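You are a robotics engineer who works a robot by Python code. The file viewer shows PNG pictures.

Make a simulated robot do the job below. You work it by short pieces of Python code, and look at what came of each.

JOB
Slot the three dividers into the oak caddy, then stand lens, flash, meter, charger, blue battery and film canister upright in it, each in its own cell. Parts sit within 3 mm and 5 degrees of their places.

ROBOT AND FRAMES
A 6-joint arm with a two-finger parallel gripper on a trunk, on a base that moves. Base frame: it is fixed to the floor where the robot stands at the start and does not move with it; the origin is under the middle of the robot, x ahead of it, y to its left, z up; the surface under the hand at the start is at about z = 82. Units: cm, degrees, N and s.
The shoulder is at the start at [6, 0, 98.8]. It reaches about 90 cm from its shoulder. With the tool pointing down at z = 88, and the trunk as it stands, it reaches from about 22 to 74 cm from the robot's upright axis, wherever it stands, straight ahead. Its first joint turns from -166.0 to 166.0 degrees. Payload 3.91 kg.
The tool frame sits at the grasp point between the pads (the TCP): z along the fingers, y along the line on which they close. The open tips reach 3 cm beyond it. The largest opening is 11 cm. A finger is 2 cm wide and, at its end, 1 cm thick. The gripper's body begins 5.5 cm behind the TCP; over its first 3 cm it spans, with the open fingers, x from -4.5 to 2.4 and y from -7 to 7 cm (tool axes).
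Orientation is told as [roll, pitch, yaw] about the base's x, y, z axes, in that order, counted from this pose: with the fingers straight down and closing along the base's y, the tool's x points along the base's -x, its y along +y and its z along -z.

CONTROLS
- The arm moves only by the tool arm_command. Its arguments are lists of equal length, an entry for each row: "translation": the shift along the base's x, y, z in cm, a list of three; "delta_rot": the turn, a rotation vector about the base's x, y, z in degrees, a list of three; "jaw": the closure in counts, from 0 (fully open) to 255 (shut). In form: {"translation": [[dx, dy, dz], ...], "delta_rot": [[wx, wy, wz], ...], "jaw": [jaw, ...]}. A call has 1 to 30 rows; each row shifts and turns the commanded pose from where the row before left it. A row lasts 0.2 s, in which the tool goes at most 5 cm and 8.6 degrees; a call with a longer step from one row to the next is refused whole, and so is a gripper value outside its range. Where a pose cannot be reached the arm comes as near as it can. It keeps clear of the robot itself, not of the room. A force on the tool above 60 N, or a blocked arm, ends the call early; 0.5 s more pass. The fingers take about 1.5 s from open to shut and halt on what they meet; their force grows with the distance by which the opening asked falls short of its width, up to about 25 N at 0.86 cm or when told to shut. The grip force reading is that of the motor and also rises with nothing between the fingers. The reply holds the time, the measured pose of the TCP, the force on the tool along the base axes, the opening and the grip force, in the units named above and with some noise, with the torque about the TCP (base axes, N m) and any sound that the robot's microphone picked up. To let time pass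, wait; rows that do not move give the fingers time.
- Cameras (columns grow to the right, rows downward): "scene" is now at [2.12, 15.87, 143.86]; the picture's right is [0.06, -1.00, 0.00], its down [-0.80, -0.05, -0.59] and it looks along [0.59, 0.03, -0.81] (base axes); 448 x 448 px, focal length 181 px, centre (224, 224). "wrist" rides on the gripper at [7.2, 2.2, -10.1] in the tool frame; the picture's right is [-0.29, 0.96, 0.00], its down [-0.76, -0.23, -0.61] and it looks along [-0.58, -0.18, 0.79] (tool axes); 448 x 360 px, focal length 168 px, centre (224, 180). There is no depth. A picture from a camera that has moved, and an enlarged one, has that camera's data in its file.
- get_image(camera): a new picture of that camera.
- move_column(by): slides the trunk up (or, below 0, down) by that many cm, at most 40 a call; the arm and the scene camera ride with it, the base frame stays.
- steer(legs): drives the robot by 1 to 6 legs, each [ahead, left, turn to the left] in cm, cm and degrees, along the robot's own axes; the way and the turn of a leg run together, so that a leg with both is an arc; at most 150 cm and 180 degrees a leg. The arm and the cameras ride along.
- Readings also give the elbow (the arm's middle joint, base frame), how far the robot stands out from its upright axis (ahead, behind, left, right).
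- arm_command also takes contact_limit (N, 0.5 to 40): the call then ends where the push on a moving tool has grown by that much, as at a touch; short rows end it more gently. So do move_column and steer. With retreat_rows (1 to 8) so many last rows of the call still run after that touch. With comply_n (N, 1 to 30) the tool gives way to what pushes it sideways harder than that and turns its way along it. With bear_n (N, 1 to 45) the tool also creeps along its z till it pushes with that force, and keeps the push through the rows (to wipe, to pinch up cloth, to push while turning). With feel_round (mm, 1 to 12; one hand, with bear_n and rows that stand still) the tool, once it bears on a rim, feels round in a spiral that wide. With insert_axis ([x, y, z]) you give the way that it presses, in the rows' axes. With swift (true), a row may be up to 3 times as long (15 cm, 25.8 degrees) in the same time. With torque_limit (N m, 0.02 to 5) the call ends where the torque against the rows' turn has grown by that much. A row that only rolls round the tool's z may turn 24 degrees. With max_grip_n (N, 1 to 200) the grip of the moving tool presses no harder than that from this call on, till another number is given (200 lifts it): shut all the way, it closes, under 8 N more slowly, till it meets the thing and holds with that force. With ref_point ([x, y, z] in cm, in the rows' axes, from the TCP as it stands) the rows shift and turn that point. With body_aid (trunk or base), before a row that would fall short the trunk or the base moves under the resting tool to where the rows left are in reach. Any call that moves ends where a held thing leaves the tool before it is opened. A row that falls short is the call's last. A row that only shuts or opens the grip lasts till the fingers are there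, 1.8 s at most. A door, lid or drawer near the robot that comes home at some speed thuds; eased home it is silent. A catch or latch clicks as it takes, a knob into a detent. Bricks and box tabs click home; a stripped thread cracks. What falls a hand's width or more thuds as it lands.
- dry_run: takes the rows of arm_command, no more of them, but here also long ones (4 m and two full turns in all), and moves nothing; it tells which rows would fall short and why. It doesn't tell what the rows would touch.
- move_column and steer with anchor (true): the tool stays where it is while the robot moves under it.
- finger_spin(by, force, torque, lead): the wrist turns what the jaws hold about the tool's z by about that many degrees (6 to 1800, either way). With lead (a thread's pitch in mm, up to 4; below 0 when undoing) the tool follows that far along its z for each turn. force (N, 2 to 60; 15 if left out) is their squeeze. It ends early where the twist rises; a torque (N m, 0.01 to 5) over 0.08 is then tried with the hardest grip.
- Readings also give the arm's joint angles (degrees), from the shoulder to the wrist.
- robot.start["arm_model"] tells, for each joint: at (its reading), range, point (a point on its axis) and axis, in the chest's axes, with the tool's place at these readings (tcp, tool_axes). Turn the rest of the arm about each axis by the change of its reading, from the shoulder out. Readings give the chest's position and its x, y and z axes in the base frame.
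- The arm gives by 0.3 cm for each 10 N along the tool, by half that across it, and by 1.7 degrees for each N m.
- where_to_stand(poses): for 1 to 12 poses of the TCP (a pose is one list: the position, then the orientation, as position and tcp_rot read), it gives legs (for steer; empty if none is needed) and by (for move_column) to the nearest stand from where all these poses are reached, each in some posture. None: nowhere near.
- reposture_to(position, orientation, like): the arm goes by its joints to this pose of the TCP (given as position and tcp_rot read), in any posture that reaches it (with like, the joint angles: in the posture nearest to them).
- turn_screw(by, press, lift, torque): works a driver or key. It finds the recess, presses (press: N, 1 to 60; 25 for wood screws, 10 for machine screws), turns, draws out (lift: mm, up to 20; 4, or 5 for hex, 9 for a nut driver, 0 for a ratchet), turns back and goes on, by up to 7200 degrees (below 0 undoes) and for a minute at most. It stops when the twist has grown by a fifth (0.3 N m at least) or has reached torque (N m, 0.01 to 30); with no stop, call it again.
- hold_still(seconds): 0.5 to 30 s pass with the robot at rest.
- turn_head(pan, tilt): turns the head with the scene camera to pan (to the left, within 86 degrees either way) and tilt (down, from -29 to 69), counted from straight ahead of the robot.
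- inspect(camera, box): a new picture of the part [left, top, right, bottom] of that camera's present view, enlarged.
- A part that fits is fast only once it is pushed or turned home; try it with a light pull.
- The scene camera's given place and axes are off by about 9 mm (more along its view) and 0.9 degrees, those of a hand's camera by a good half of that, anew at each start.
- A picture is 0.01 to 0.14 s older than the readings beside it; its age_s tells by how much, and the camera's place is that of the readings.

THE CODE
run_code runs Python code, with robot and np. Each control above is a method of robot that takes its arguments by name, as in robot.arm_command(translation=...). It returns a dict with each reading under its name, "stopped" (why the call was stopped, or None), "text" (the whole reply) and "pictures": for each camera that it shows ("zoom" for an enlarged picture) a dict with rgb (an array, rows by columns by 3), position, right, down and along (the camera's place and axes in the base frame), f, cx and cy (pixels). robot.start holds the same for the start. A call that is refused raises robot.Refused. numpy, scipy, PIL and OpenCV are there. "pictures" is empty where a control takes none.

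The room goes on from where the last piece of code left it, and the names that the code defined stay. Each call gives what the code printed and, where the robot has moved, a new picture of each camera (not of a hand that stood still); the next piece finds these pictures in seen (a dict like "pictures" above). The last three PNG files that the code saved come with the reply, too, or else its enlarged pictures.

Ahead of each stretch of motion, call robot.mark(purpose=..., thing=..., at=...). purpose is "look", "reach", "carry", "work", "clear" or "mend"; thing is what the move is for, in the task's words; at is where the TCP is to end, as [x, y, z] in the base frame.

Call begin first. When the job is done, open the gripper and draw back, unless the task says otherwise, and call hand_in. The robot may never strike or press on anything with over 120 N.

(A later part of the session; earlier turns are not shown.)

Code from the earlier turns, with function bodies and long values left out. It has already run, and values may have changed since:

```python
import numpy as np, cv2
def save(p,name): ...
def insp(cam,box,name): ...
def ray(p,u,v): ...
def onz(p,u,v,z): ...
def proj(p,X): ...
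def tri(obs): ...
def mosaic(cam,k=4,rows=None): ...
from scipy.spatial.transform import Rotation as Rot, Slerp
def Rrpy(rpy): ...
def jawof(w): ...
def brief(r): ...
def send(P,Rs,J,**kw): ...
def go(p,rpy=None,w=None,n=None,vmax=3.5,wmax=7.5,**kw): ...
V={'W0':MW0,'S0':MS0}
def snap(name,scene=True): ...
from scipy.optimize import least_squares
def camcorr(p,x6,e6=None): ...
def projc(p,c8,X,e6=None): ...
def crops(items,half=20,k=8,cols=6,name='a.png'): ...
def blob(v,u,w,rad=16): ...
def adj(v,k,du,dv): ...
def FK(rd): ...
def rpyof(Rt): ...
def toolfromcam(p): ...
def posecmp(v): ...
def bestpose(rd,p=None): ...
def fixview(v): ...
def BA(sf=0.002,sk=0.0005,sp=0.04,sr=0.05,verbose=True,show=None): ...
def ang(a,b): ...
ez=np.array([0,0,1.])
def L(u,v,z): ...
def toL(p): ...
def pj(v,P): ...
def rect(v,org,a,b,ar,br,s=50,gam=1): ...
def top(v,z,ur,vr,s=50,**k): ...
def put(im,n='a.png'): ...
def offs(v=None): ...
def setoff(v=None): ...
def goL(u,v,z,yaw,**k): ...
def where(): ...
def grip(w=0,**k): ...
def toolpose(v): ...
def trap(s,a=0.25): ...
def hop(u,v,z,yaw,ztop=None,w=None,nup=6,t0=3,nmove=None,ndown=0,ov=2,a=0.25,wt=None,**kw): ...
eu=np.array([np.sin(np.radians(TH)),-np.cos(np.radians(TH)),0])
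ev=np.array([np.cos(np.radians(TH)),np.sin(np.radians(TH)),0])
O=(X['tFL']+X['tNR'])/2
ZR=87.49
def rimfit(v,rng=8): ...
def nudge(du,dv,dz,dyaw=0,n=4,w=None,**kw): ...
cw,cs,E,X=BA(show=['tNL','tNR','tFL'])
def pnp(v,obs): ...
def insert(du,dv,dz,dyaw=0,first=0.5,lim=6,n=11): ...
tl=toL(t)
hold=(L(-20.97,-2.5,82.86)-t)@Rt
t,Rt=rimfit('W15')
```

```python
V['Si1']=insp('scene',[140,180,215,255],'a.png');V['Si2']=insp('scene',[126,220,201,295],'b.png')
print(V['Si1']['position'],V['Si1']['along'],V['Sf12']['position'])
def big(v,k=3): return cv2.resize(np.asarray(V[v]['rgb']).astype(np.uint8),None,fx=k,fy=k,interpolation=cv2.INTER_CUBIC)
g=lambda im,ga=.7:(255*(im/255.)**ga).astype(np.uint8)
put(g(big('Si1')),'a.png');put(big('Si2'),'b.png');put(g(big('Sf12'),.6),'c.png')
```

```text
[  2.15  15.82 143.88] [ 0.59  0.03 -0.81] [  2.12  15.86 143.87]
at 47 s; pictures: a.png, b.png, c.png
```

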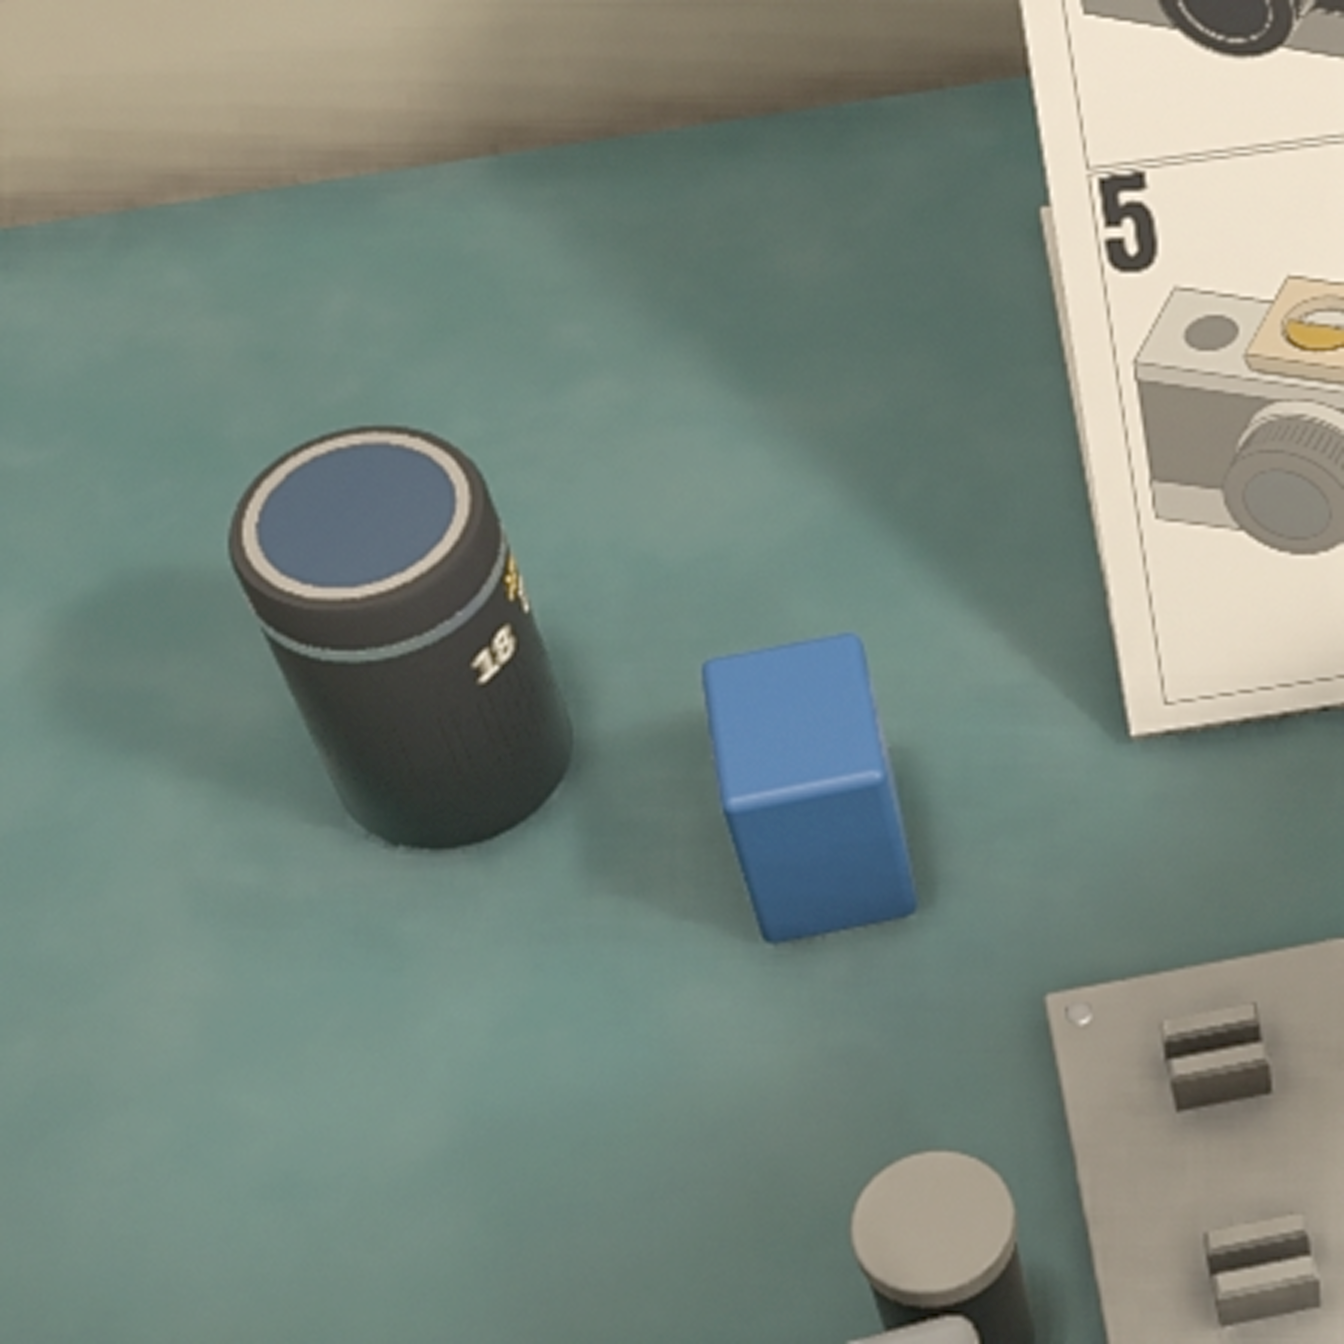

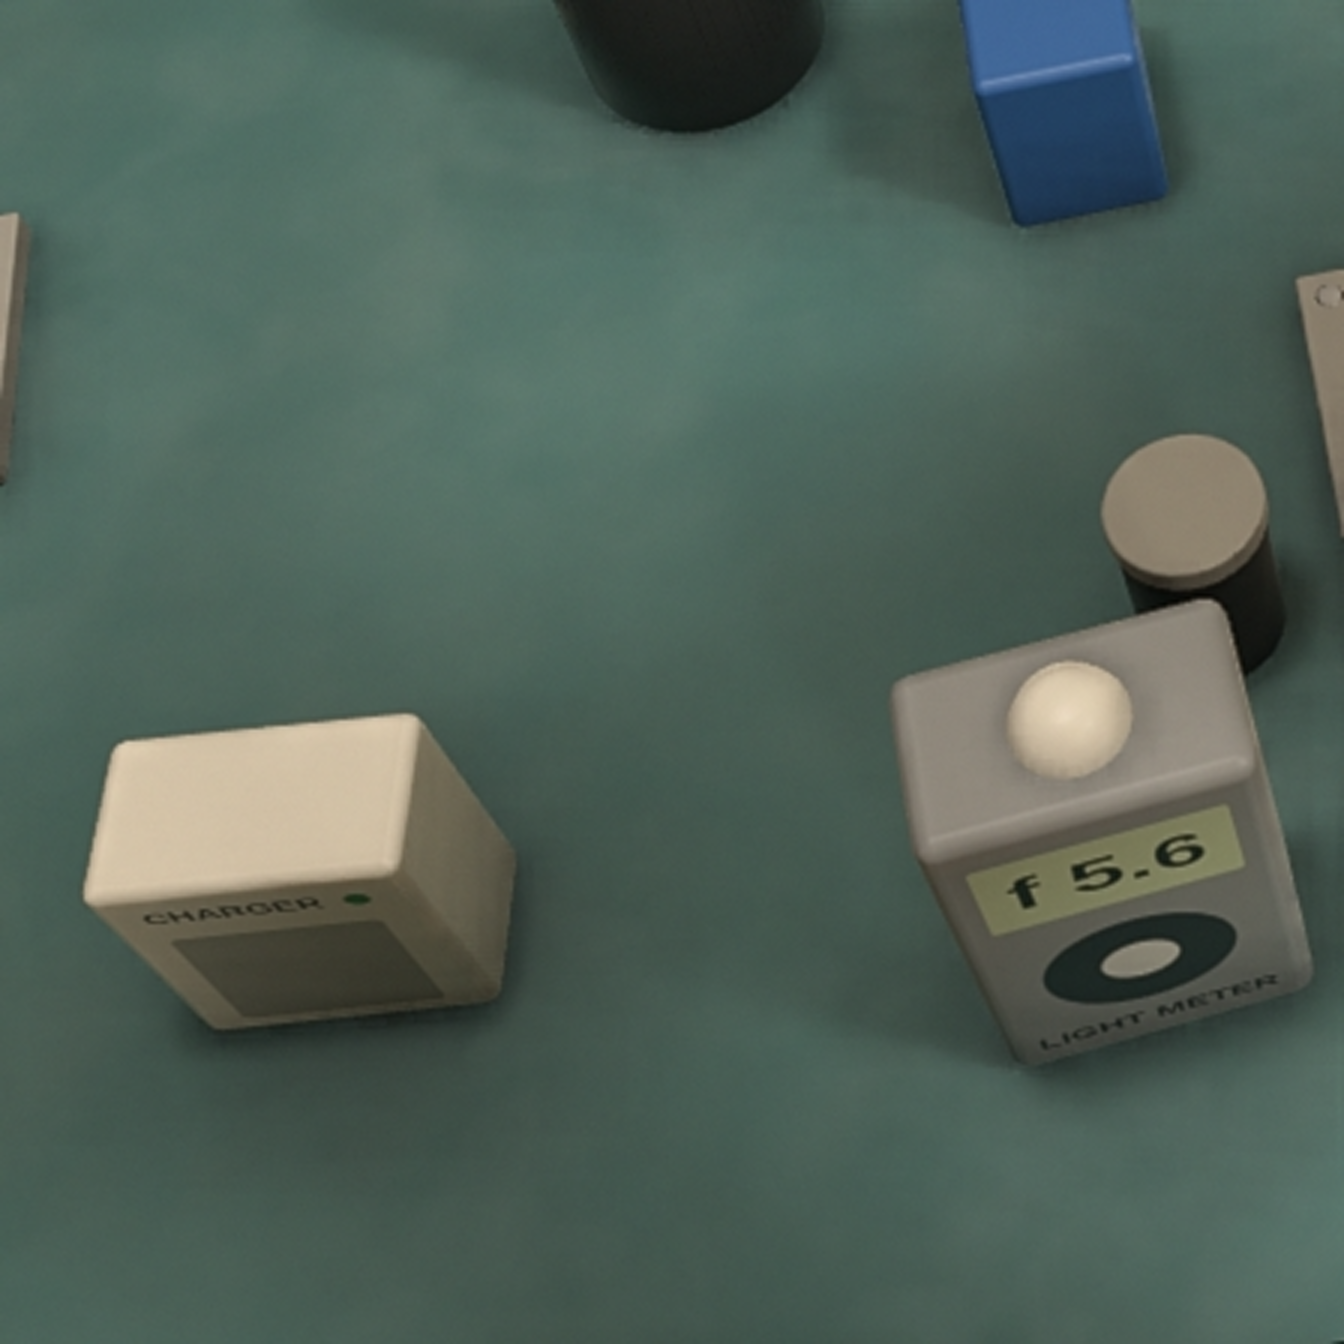

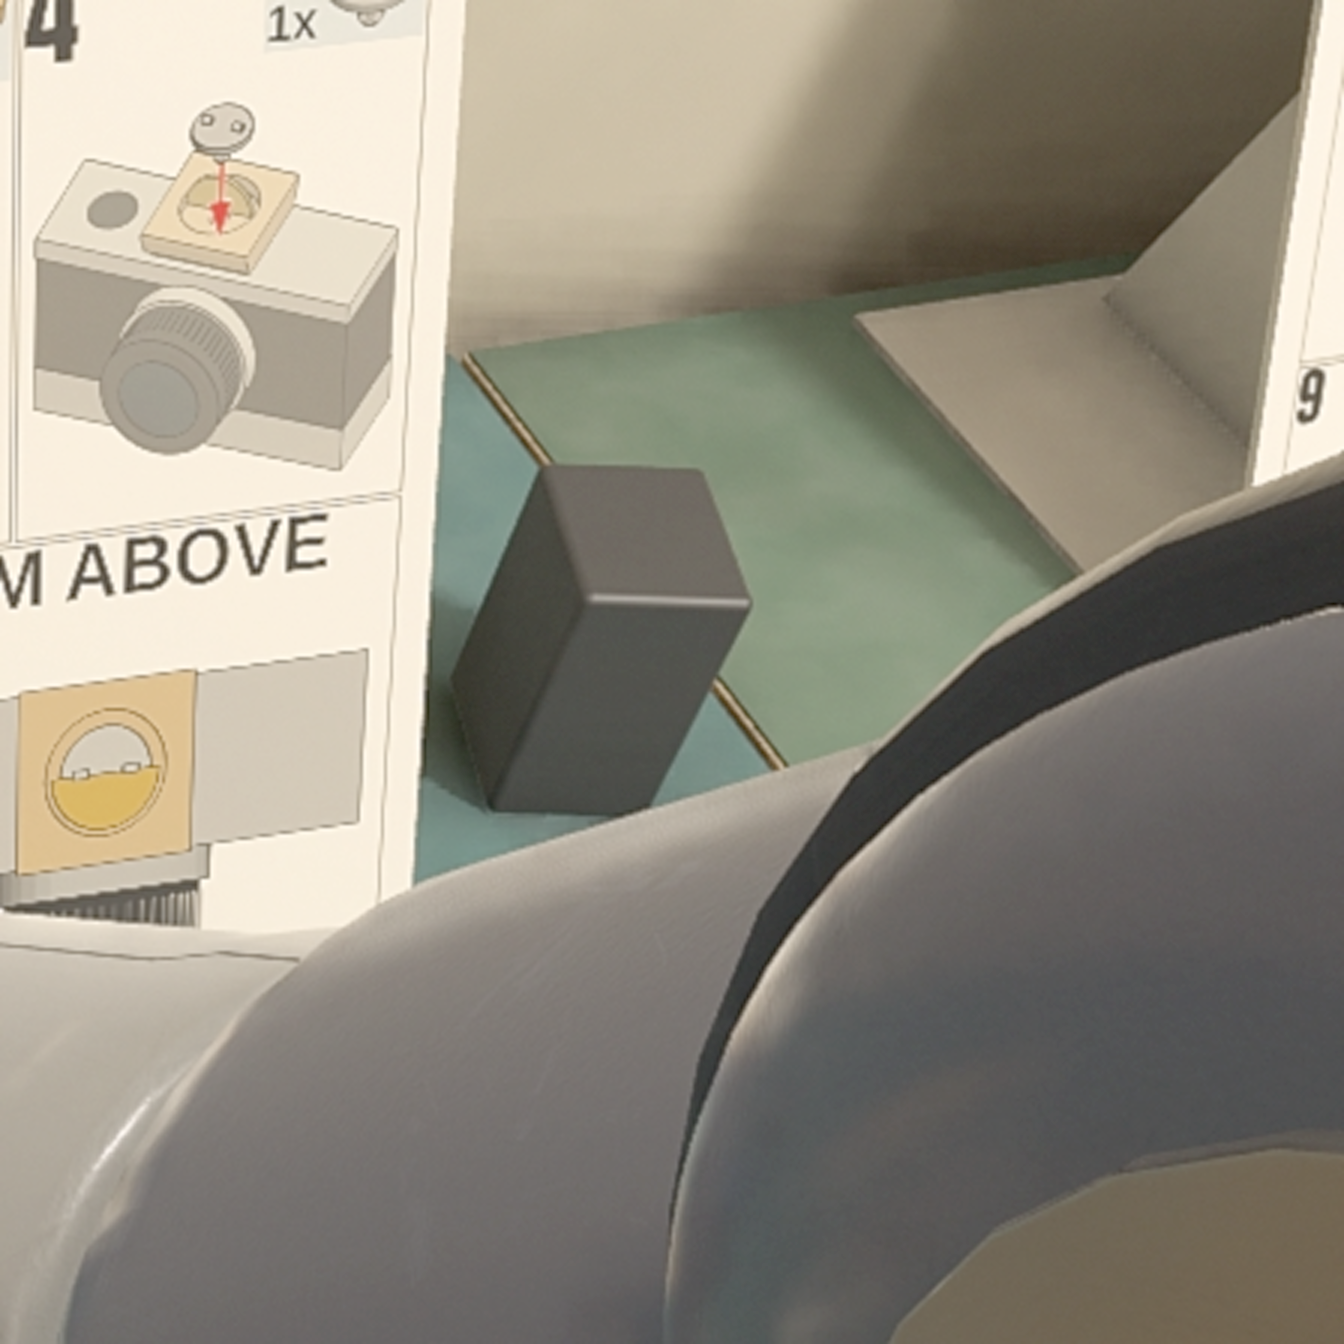

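```python
from scipy.spatial import ConvexHull
for v in ['Si1','Si2','Sf12']:
    pass
SPH=np.array([[np.cos(a)*np.cos(b),np.sin(a)*np.cos(b),np.sin(b)] for a in np.linspace(0,np.pi/2,5) for b in np.linspace(0,np.pi/2,5)])
def shape(kind,q,z0,rr=0.2):
    if kind=='box':
        u,v,yaw,a,b,h=q
        P=np.vstack([(np.array([a/2-rr,b/2-rr,h/2-rr])+rr*SPH)*np.array([i,j,k]) for i in(-1,1) for j in(-1,1) for k in(-1,1)])
        P=Rot.from_euler('z',yaw,degrees=True).apply(P)+[u,v,z0+h/2]
    else:
        u,v,d,h=q[:4];an=np.linspace(0,2*np.pi,72,endpoint=False)
        rings=[(d/2-rr,0),(d/2-.3*rr,.3*rr),(d/2,rr),(d/2,h-rr),(d/2-.3*rr,h-.3*rr),(d/2-rr,h)] if kind=='cyl' else [(d/2,h-.45),(d/2,h)]
        P=np.vstack([np.c_[u+r*np.cos(an),v+r*np.sin(an),z0+z+0*an] for r,z in rings])
    return O+P[:,:1]*eu+P[:,1:2]*ev+P[:,2:]*ez
def sdist(q2,pts):
    h=ConvexHull(q2);return (pts@h.equations[:,:2].T+h.equations[:,2]).max(1)
d3=lambda l:np.array(l,float)/3
IT={'lens':dict(kind='cyl',rr=.25,q=[-42,19,5.3,9],obs={'Si1':d3([(229,545),(262,472),(320,435),(385,425),(450,444),(488,492),(535,617),(565,710),(572,745),(540,802),(490,836),(440,847),(380,837),(340,797),(290,692)]),
  'W0':[(1271,545),(1290,508),(1335,488),(1400,517),(1450,546),(1471,580),(1455,619),(1410,645)],'W1':[(1499,130),(1520,55),(1555,5),(1530,182),(1620,181),(1760,177)]}),
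'batt':dict(kind='box',rr=.2,q=[-33,16,0,3.3,4.2,5.5],obs={'Si1':d3([(740,653),(830,636),(868,670),(885,745),(900,815),(911,875),(880,922),(800,937),(745,880),(728,820),(717,770),(705,695)]),
  'W1':[(1245,290),(1270,243),(1300,223),(1350,225),(1400,239),(1450,261),(1450,311),(1410,370),(1360,380),(1300,357),(1255,340)],'W0':[(1125,525),(1155,507),(1120,562),(1150,608)],'W8':[(590,857),(650,842),(560,888),(535,942)]}),
'meter':dict(kind='box',rr=.3,q=[-34,-3,0,5.7,3.4,8],obs={'Si2':d3([(940,666),(1120,617),(1235,650),(1250,715),(1275,815),(1303,935),(1260,1004),(1080,1053),(990,1007),(935,897),(908,815),(895,730)]),
  'W0':[(950,165),(1060,55),(1105,65),(1130,118),(1115,174),(1020,262),(970,266),(935,218)],'W1':[(661,20),(680,85),(740,117),(800,142),(848,115),(863,35)],'W2':[(340,38),(440,196),(420,273),(300,309),(60,349)]}),
'charger':dict(kind='box',rr=.2,q=[-50,0,0,5.3,3,6.5],obs={'Si2':d3([(170,737),(370,716),(440,745),(495,820),(512,900),(505,970),(450,1006),(260,1027),(190,1008),(110,929),(90,860),(107,775)]),
  'W0':[(1302,20),(1308,70),(1340,83),(1385,70),(1440,43),(1495,12)]}),
'can':dict(kind='lid',rr=0,q=[-32,4,3,5],obs={'Si2':d3([(1102,515),(1130,460),(1190,434),(1245,456),(1268,505),(1115,554)]),
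  'W1':[(1000,121),(1046,185),(988,257),(938,195),(955,143),(1030,232)],'W2':[(445,80),(503,11),(575,52),(560,229),(470,165),(626,150)],'W0':[(1081,368),(1040,413),(1070,399),(1070,342)]}),
'flash':dict(kind='box',rr=.2,q=[22,22,-10,4.2,5.3,8],obs={'Sf12':d3([(570,465),(680,468),(715,500),(742,572),(735,638),(670,767),(630,815),(520,812),(478,776),(459,715),(470,636),(525,508)])})}
def fititems(names,z0=None):
    def un(x):
        o={};i=1
        for n in names:k=len(IT[n]['q']);o[n]=x[i:i+k];i+=k
        return (x[0] if z0 is None else z0),o
    def f(x,sep=False):
        z,o=un(x);r={(n,v):sdist(pj(v,shape(IT[n]['kind'],o[n],z,IT[n]['rr'])),np.array(p,float)) for n in names for v,p in IT[n]['obs'].items()}
        return r if sep else np.r_[np.concatenate(list(r.values())),(x[0]-82.3)*.1]
    s=least_squares(f,np.r_[82.3,np.concatenate([IT[n]['q'] for n in names])],loss='soft_l1');z,o=un(s.x)
    for n in names:IT[n]['q']=o[n];print(n,o[n])
    print(z,{k:round(float(np.sqrt((v**2).mean())),1) for k,v in f(s.x,True).items()});return z
ZT=fititems(list(IT))
print(L(*IT['flash']['q'][:2],0))
```

```text
lens [-41.45  22.02   5.74   9.02]
batt [-32.92  16.98   2.55   3.69   4.42   5.63]
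meter [-33.72  -3.44   4.23   6.03   3.66  10.46]
charger [-49.09   0.29  -6.78   5.67   3.25   6.6 ]
can [-31.5    3.55   3.28   5.11]
flash [ 26.07  26.83 -15.43   4.42   5.45   7.84]
82.01144021771978 {('lens', 'Si1'): 1.1, ('lens', 'W0'): 1.1, ('lens', 'W1'): 1.1, ('batt', 'Si1'): 0.5, ('batt', 'W1'): 0.9, ('batt', 'W0'): 1.8, ('batt', 'W8'): 1.1, ('meter', 'Si2'): 0.5, ('meter', 'W0'): 1.3, ('meter', 'W1'): 1.0, ('meter', 'W2'): 1.2, ('charger', 'Si2'): 0.2, ('charger', 'W0'): 0.4, ('can', 'Si2'): 0.4, ('can', 'W1'): 0.5, ('can', 'W2'): 2.8, ('can', 'W0'): 0.6, ('flash', 'Sf12'): 0.2}
[ 73.79 -19.43   0.  ]
at 47 s; pictures: none, as the robot has not moved
```

```python
robot.mark(purpose='clear',thing='short divider',at=L(-1.2,0.8,94).tolist())
grip(2.0)
robot.mark(purpose='reach',thing='lens',at=L(-41.45,22.02,90.6).tolist())
r=hop(-41.6,22.05,96,17.57,nup=7,t0=3,w=8.0,wt=(6,16))
snap('16');fixview('W16')
def overlay(v,names,fn='w.png',crop=None):
    im=np.array(V[v]['rgb']).astype(np.uint8).copy()
    for n in names:
        it=IT[n];q=pj(v,shape(it['kind'],it['q'],it.get('z0',ZT),it['rr']));h=q[ConvexHull(q).vertices]
        cv2.polylines(im,[np.round((h-.5)*16).astype(np.int32)],True,(255,0,0),1,cv2.LINE_AA,4)
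    put(im[:1080] if crop is None else im[crop[1]:crop[3],crop[0]:crop[2]],fn)
overlay('W16',['lens','batt'])
```

```text
t 48.1 pos [40.95, -1.21, 88.01] rot [0.0, -0.1, 17.9] F [0.1, -0.1, -1.3] T [0.01, 0.0, 0.02] open 2.01 grip 0.0 stop None
t 52.9 pos [48.8, 43.57, 95.99] rot [0.0, 0.2, 17.6] F [-0.5, 0.8, -0.2] T [-0.01, -0.04, 0.05] open 7.96 grip 0.1 stop None
  at L [-41.52  21.95  95.94] [ 0.03  0.15 17.6 ] q [-45.4, 54.0, 0.0, 41.1, 0.1, 84.9, 27.8]
cam [ 41.18  43.34 106.12]
at 53 s; pictures: scene, wrist, s.png, w.png
```

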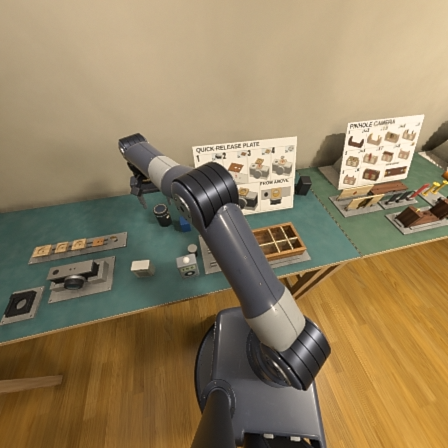

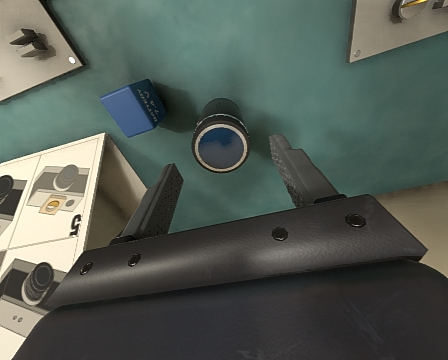

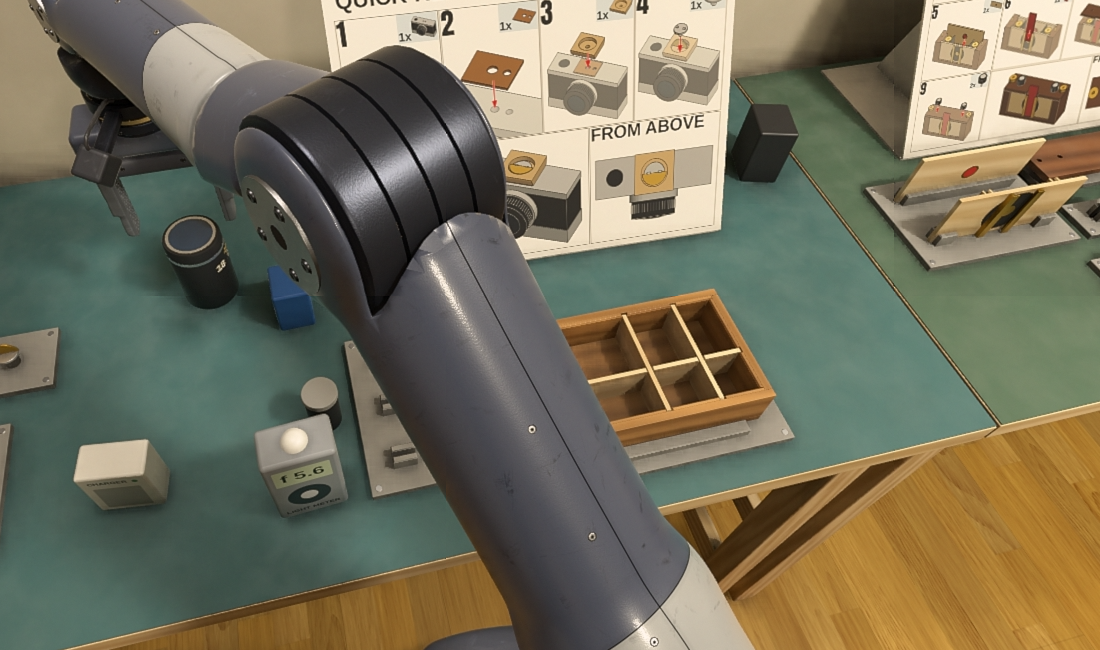

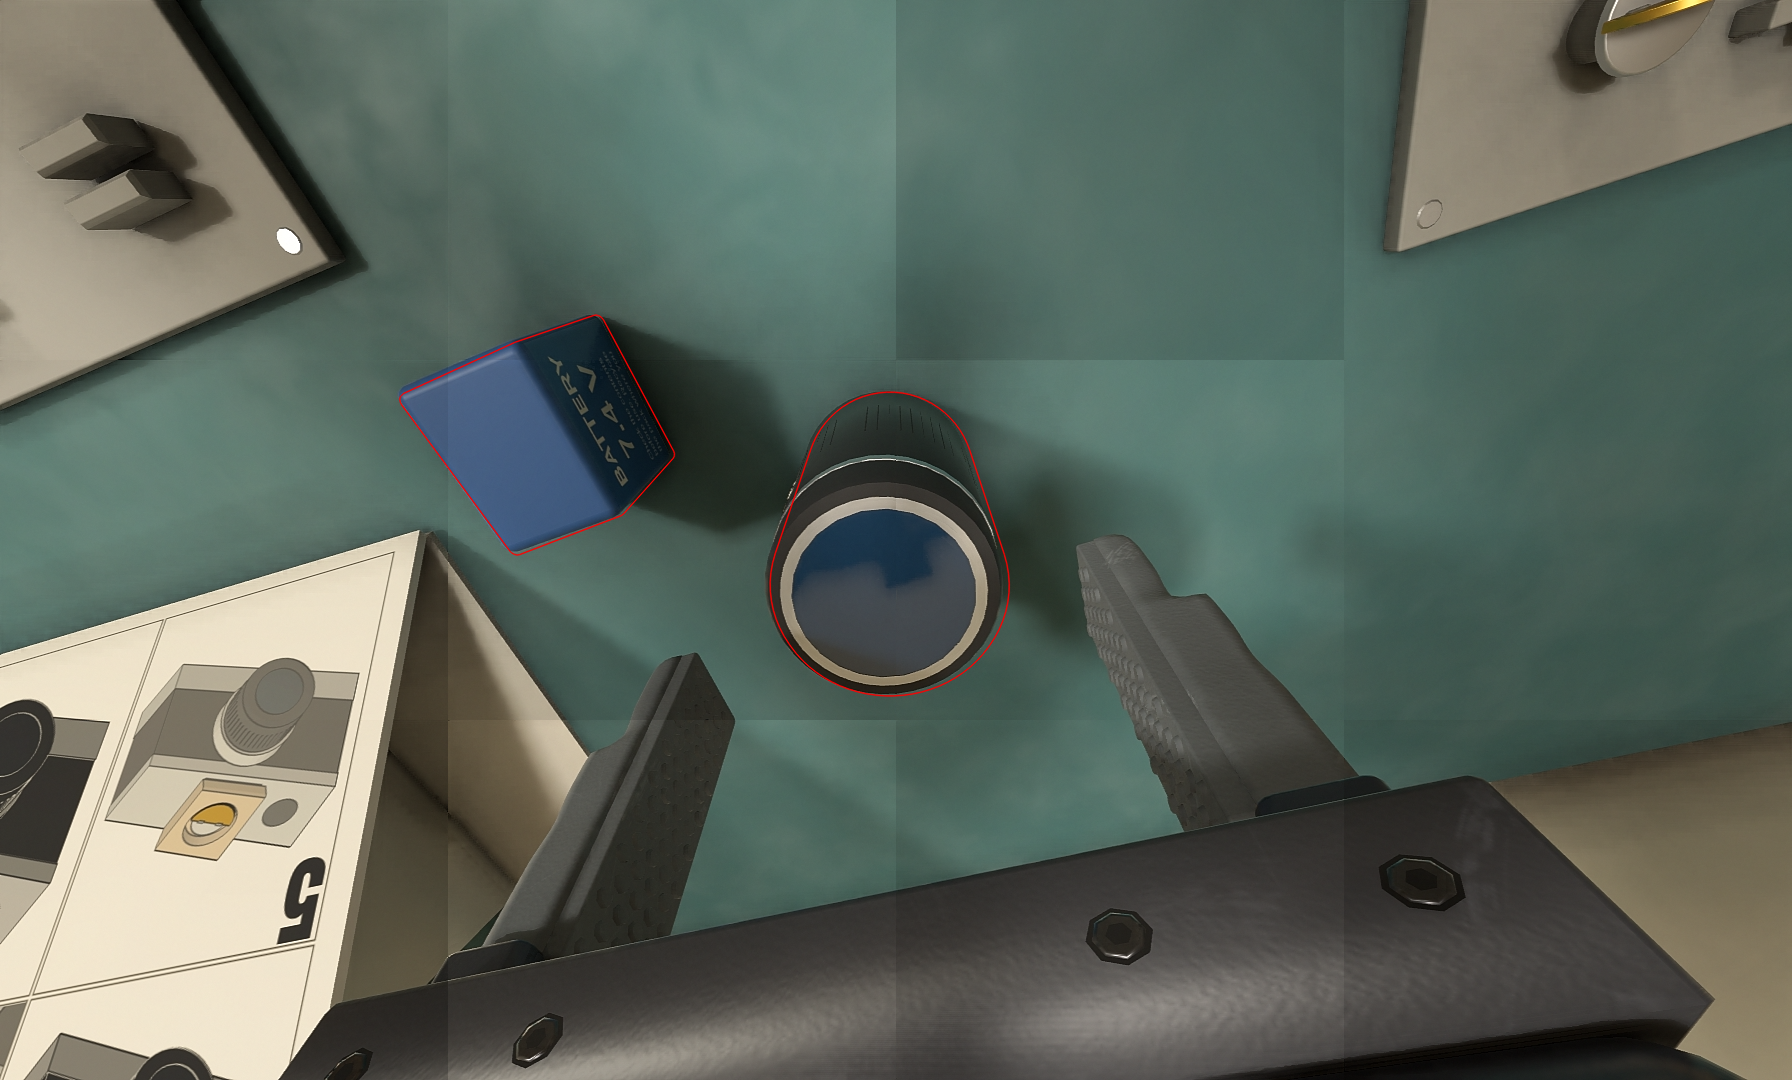

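```python
V['Sf16']=insp('scene',[270,150,345,225],'f.png');V['Sall16']=mosaic('scene')
t,Rt=pnp('W16',{'rFL':blob('W16',289,240,22),'pFR':(1430,214),'in1':(395,552)})
def backz(v,u,w,z):
    c=cw if v[0]=='W' else cs;o,Rm=camcorr(V[v],c,E.get(v));p=V[v];d=Rm@np.array([(u-p['cx'])/p['f'],(w-p['cy'])/p['f'],1]);return o+d*(z-o[2])/d[2]
def circ(v,pts,z):
    P=np.array([toL(backz(v,*p,z))[:2] for p in pts]);s=least_squares(lambda x:np.linalg.norm(P-x[:2],axis=1)-x[2],np.r_[P.mean(0),2]);return s.x,s.fun
c,_=circ('W16',[(780.5,590),(988,592),(885,497),(883,685)],91.03);print(c,_)
print(circ('Si1',d3([(241,530),(381,431),(471,498),(336,601)]),91.03))
tl=toL(t)
r=nudge(c[0]-tl[0],c[1]-tl[1],90.8-tl[2],0,n=6,w=7.2)
r=grip(0,max_grip_n=18)
snap('17',scene=False);fixview('W17')
print({k:pj('W17',X[k]) for k in ['rFL','pFR','in1']})
save(V['Sall16'],'s.png')
```

```text
W16 res 1.4612048917630887 [-0.02  0.03  0.02  0.01 -0.03  0.08] [-41.54  21.93  95.97] [ 0.08  0.13 17.68]
[-41.38  21.95   2.46] [ 0.01  0.   -0.01 -0.  ]
(array([-41.49,  22.03,   2.52]), array([-0.02,  0.02, -0.02,  0.02]))
t 54.7 pos [48.77, 43.29, 90.93] rot [-0.1, 0.3, 17.5] F [0.0, -0.6, 0.0] T [0.01, 0.01, -0.01] open 7.17 grip 0.0 stop None
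  at L [-41.26  21.89  90.9 ] [-0.07  0.29 17.54] q [-45.2, 56.2, 0.0, 45.8, 0.1, 78.2, 27.6]
t 56.2 pos [48.75, 43.28, 90.94] rot [-0.1, 0.0, 17.6] F [1.2, 0.6, 0.9] T [0.02, -0.01, 0.05] open 5.61 grip 15.5 stop None
cam [ 41.23  43.12 100.99]
{'rFL': array([132.97, 246.06]), 'pFR': array([1606.34,  208.22]), 'in1': array([300.71, 620.86])}
at 56 s; pictures: scene, wrist, f.png, w.png, s.png
```

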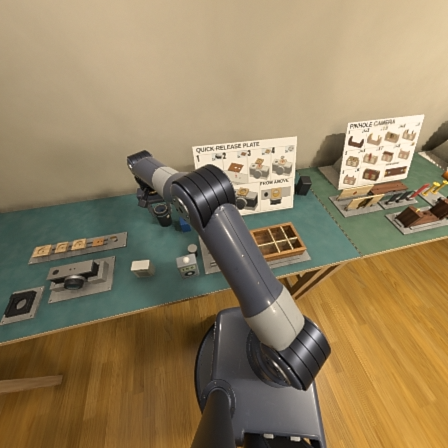

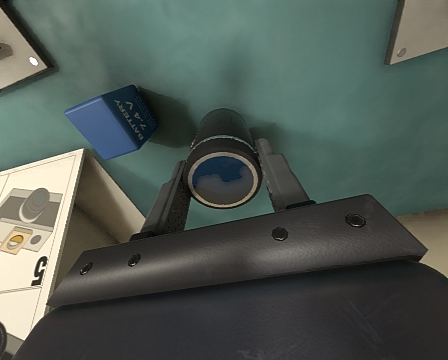

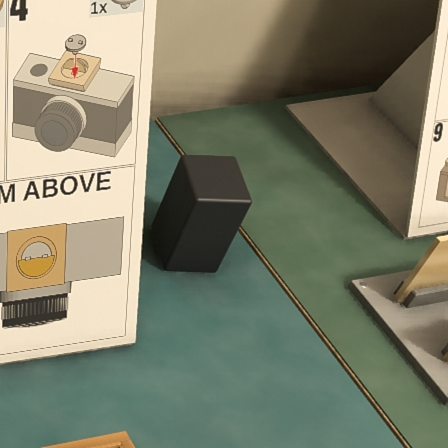

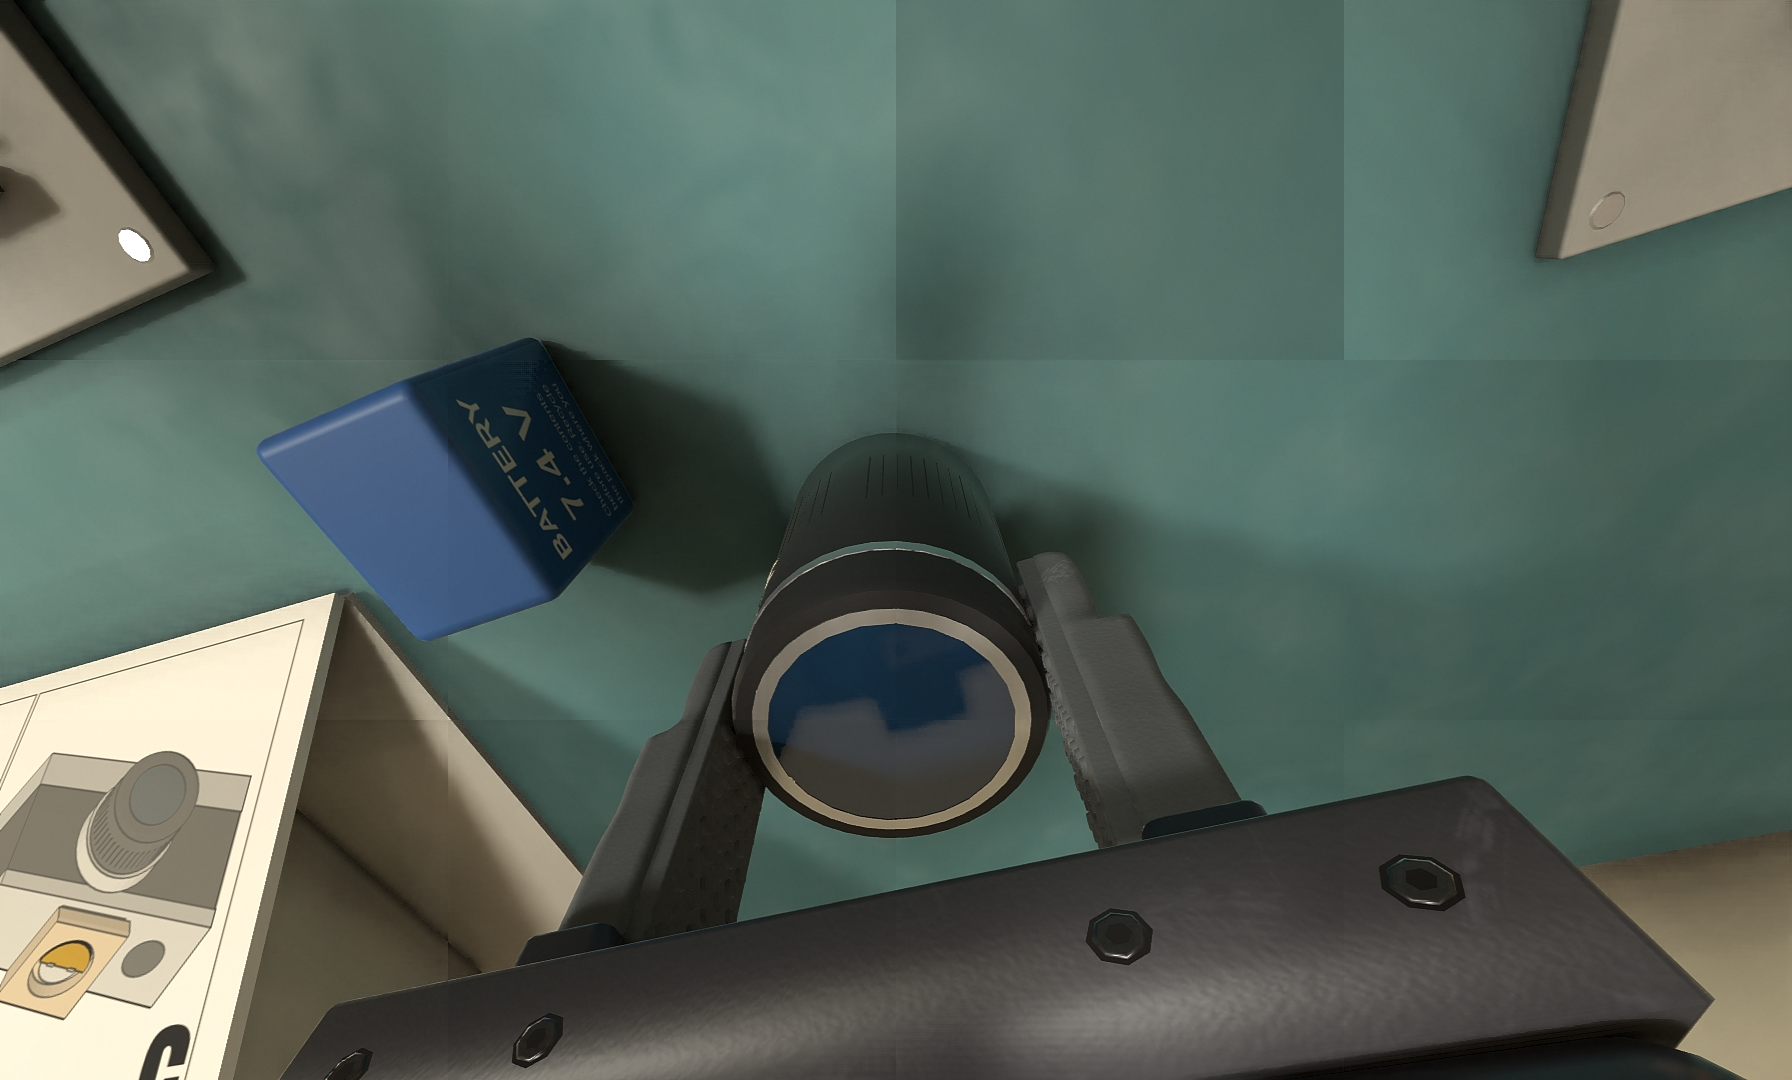

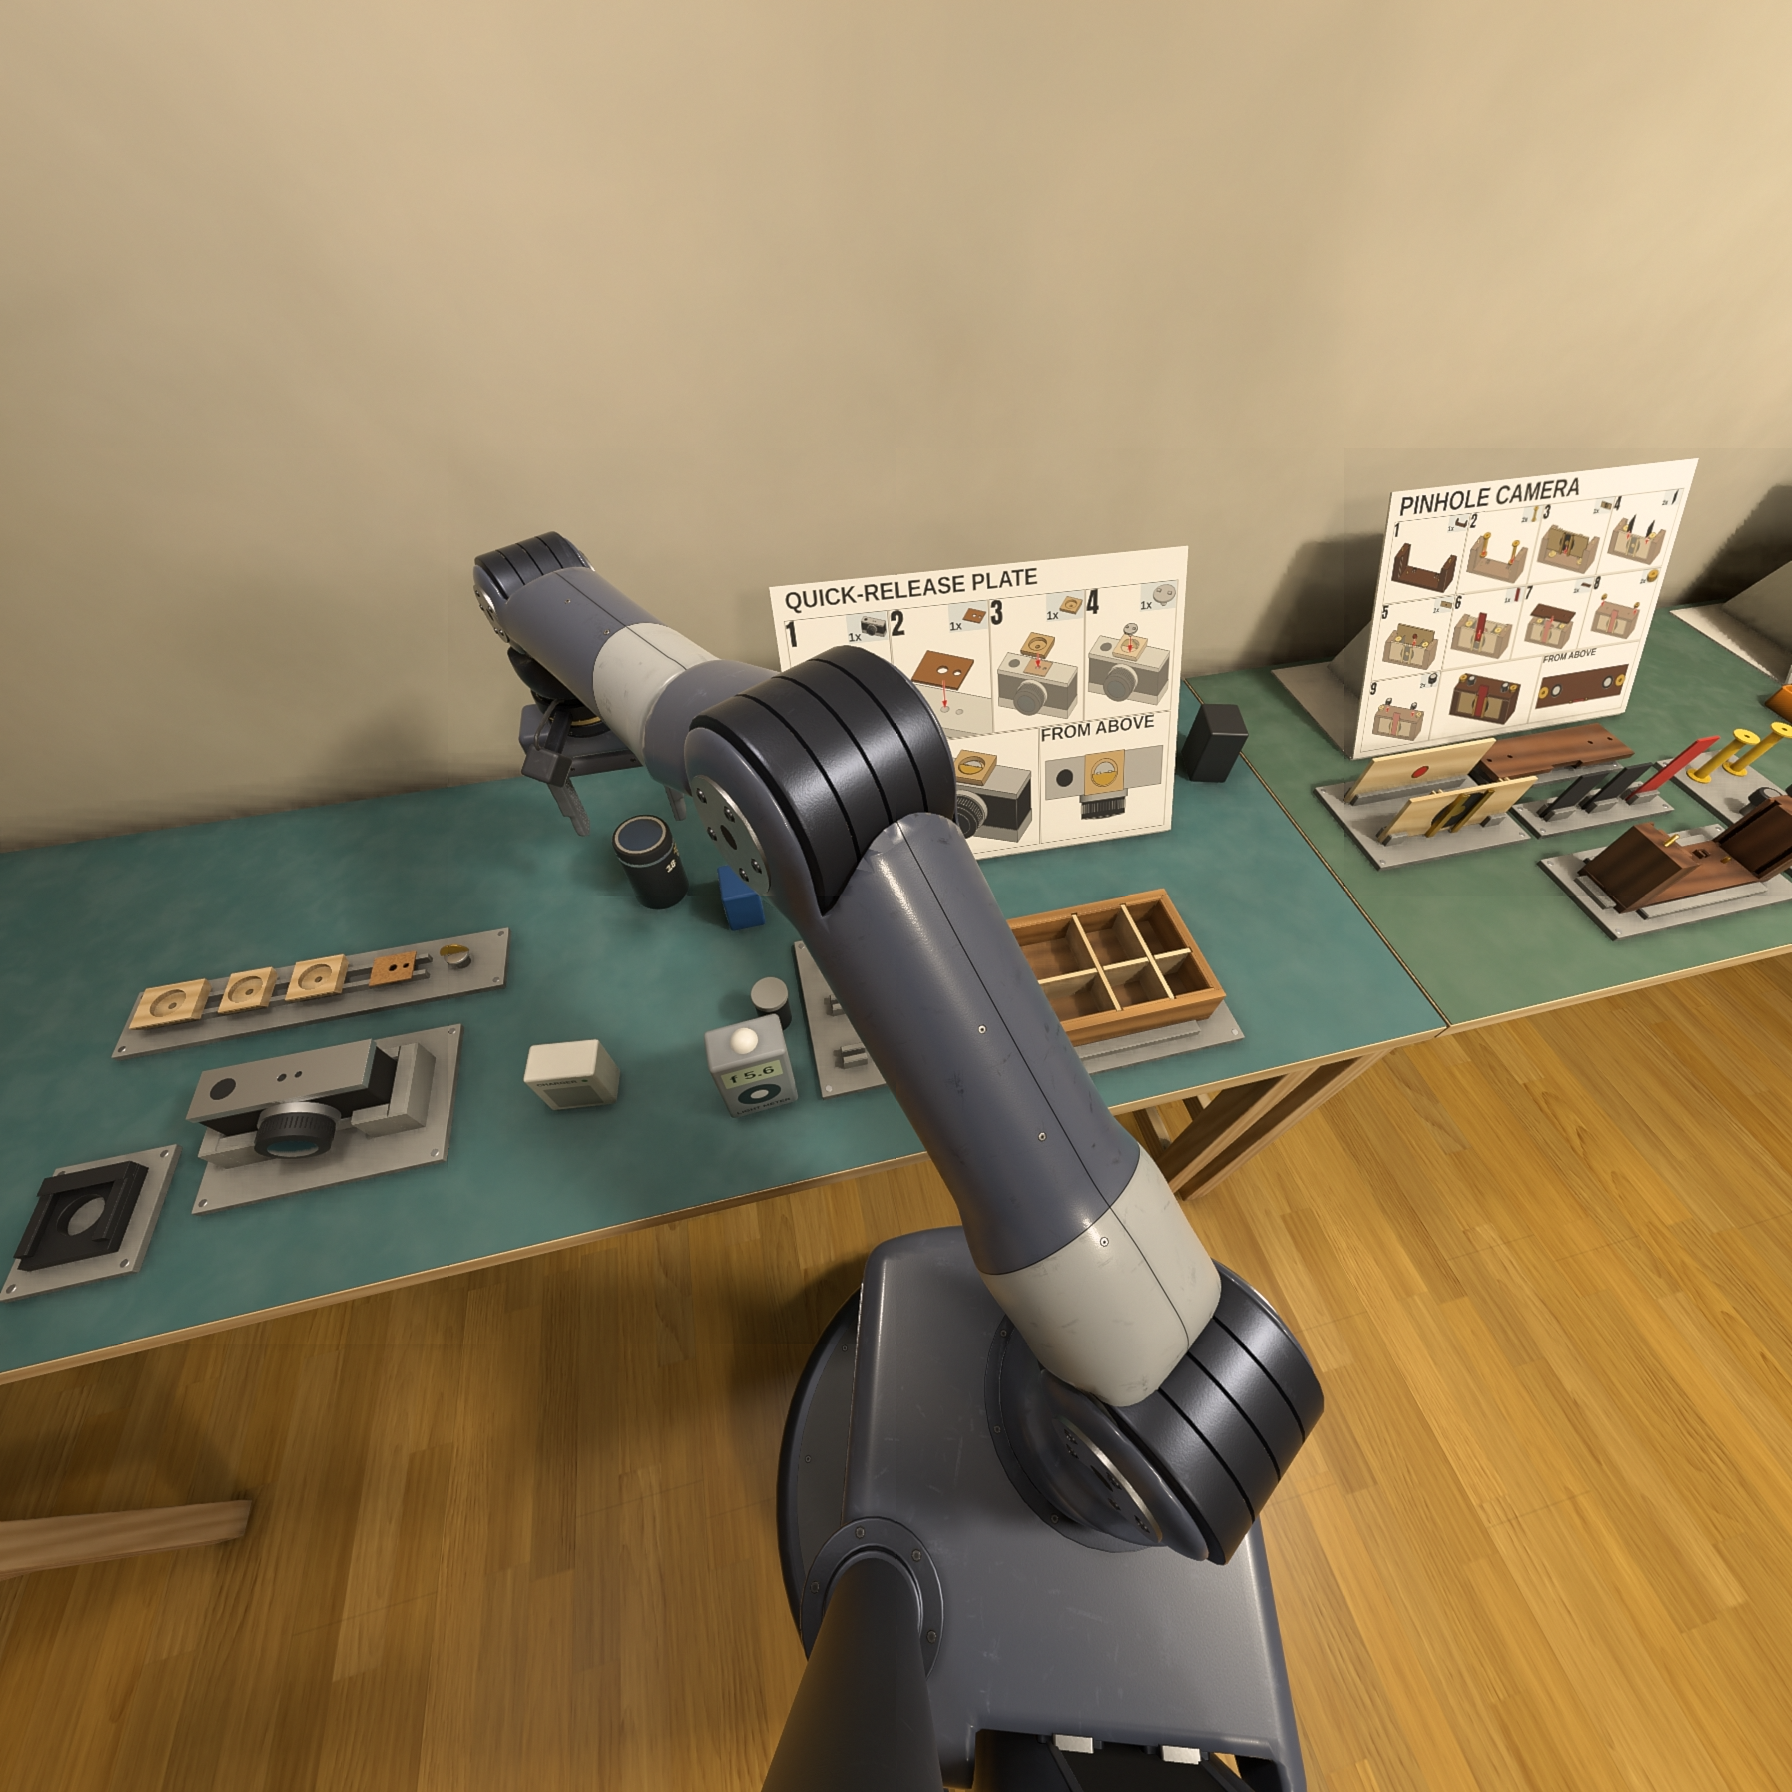

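```python
t,Rt=pnp('W17',{'rFL':blob('W17',134,244,28),'pFR':(1607.5,210),'in1':(303.5,619.5)})
ringpts=[(752.5,725),(1031,720),(895,609),(892,829.5)]
for z in [90.9,91.03,91.15]:print(z,circ('W17',ringpts,z))
c,_=circ('W17',ringpts,91.03)
hold=(L(c[0],c[1],ZT)-t)@Rt;print(hold)
hold[1]=0
robot.mark(purpose='carry',thing='lens',at=L(-4.6,2.2,92.6).tolist())
r=hop(-4.75,2.25+hold[0],97.5,17.57,ztop=99,nup=6,t0=4,ndown=5,ov=5)
snap('18');fixview('W18');t,Rt=rimfit('W18');print('bottom centre',toL(t+Rt@hold))
```

```text
W17 res 1.243647042358134 [-0.02 -0.04  0.01 -0.02 -0.04  0.06] [-41.21  21.86  90.9 ] [-0.16 -0.07 17.7 ]
90.9 (array([-41.16,  22.08,   2.51]), array([-0., -0.,  0.,  0.]))
91.03 (array([-41.19,  21.98,   2.47]), array([-0., -0.,  0.,  0.]))
91.15 (array([-41.22,  21.89,   2.44]), array([-0., -0.,  0.,  0.]))
[-0.11  0.01  8.88]
t 60.8 pos [40.95, 2.3, 97.53] rot [-0.2, 0.1, 17.6] F [-0.1, 0.3, -3.7] T [0.0, -0.01, 0.02] open 5.61 grip 14.9 stop None
  at L [-4.56  2.07 97.5 ] [-0.19  0.03 17.59] q [-3.9, 13.6, 0.0, 101.1, -0.2, 65.2, -13.6]
cam [ 33.32   2.2  107.58]
W18 n 124 med 0.08638780108170592 e [-0.02  0.02 -0.01  0.    0.01 -0.13] tool [-4.56  2.03 97.47] [-0.19  0.04 17.49] tip4.4 [-4.55  2.03 93.07]
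bottom centre [-4.53  2.14 88.59]
at 61 s; pictures: scene, wrist, w.png, s.png
```

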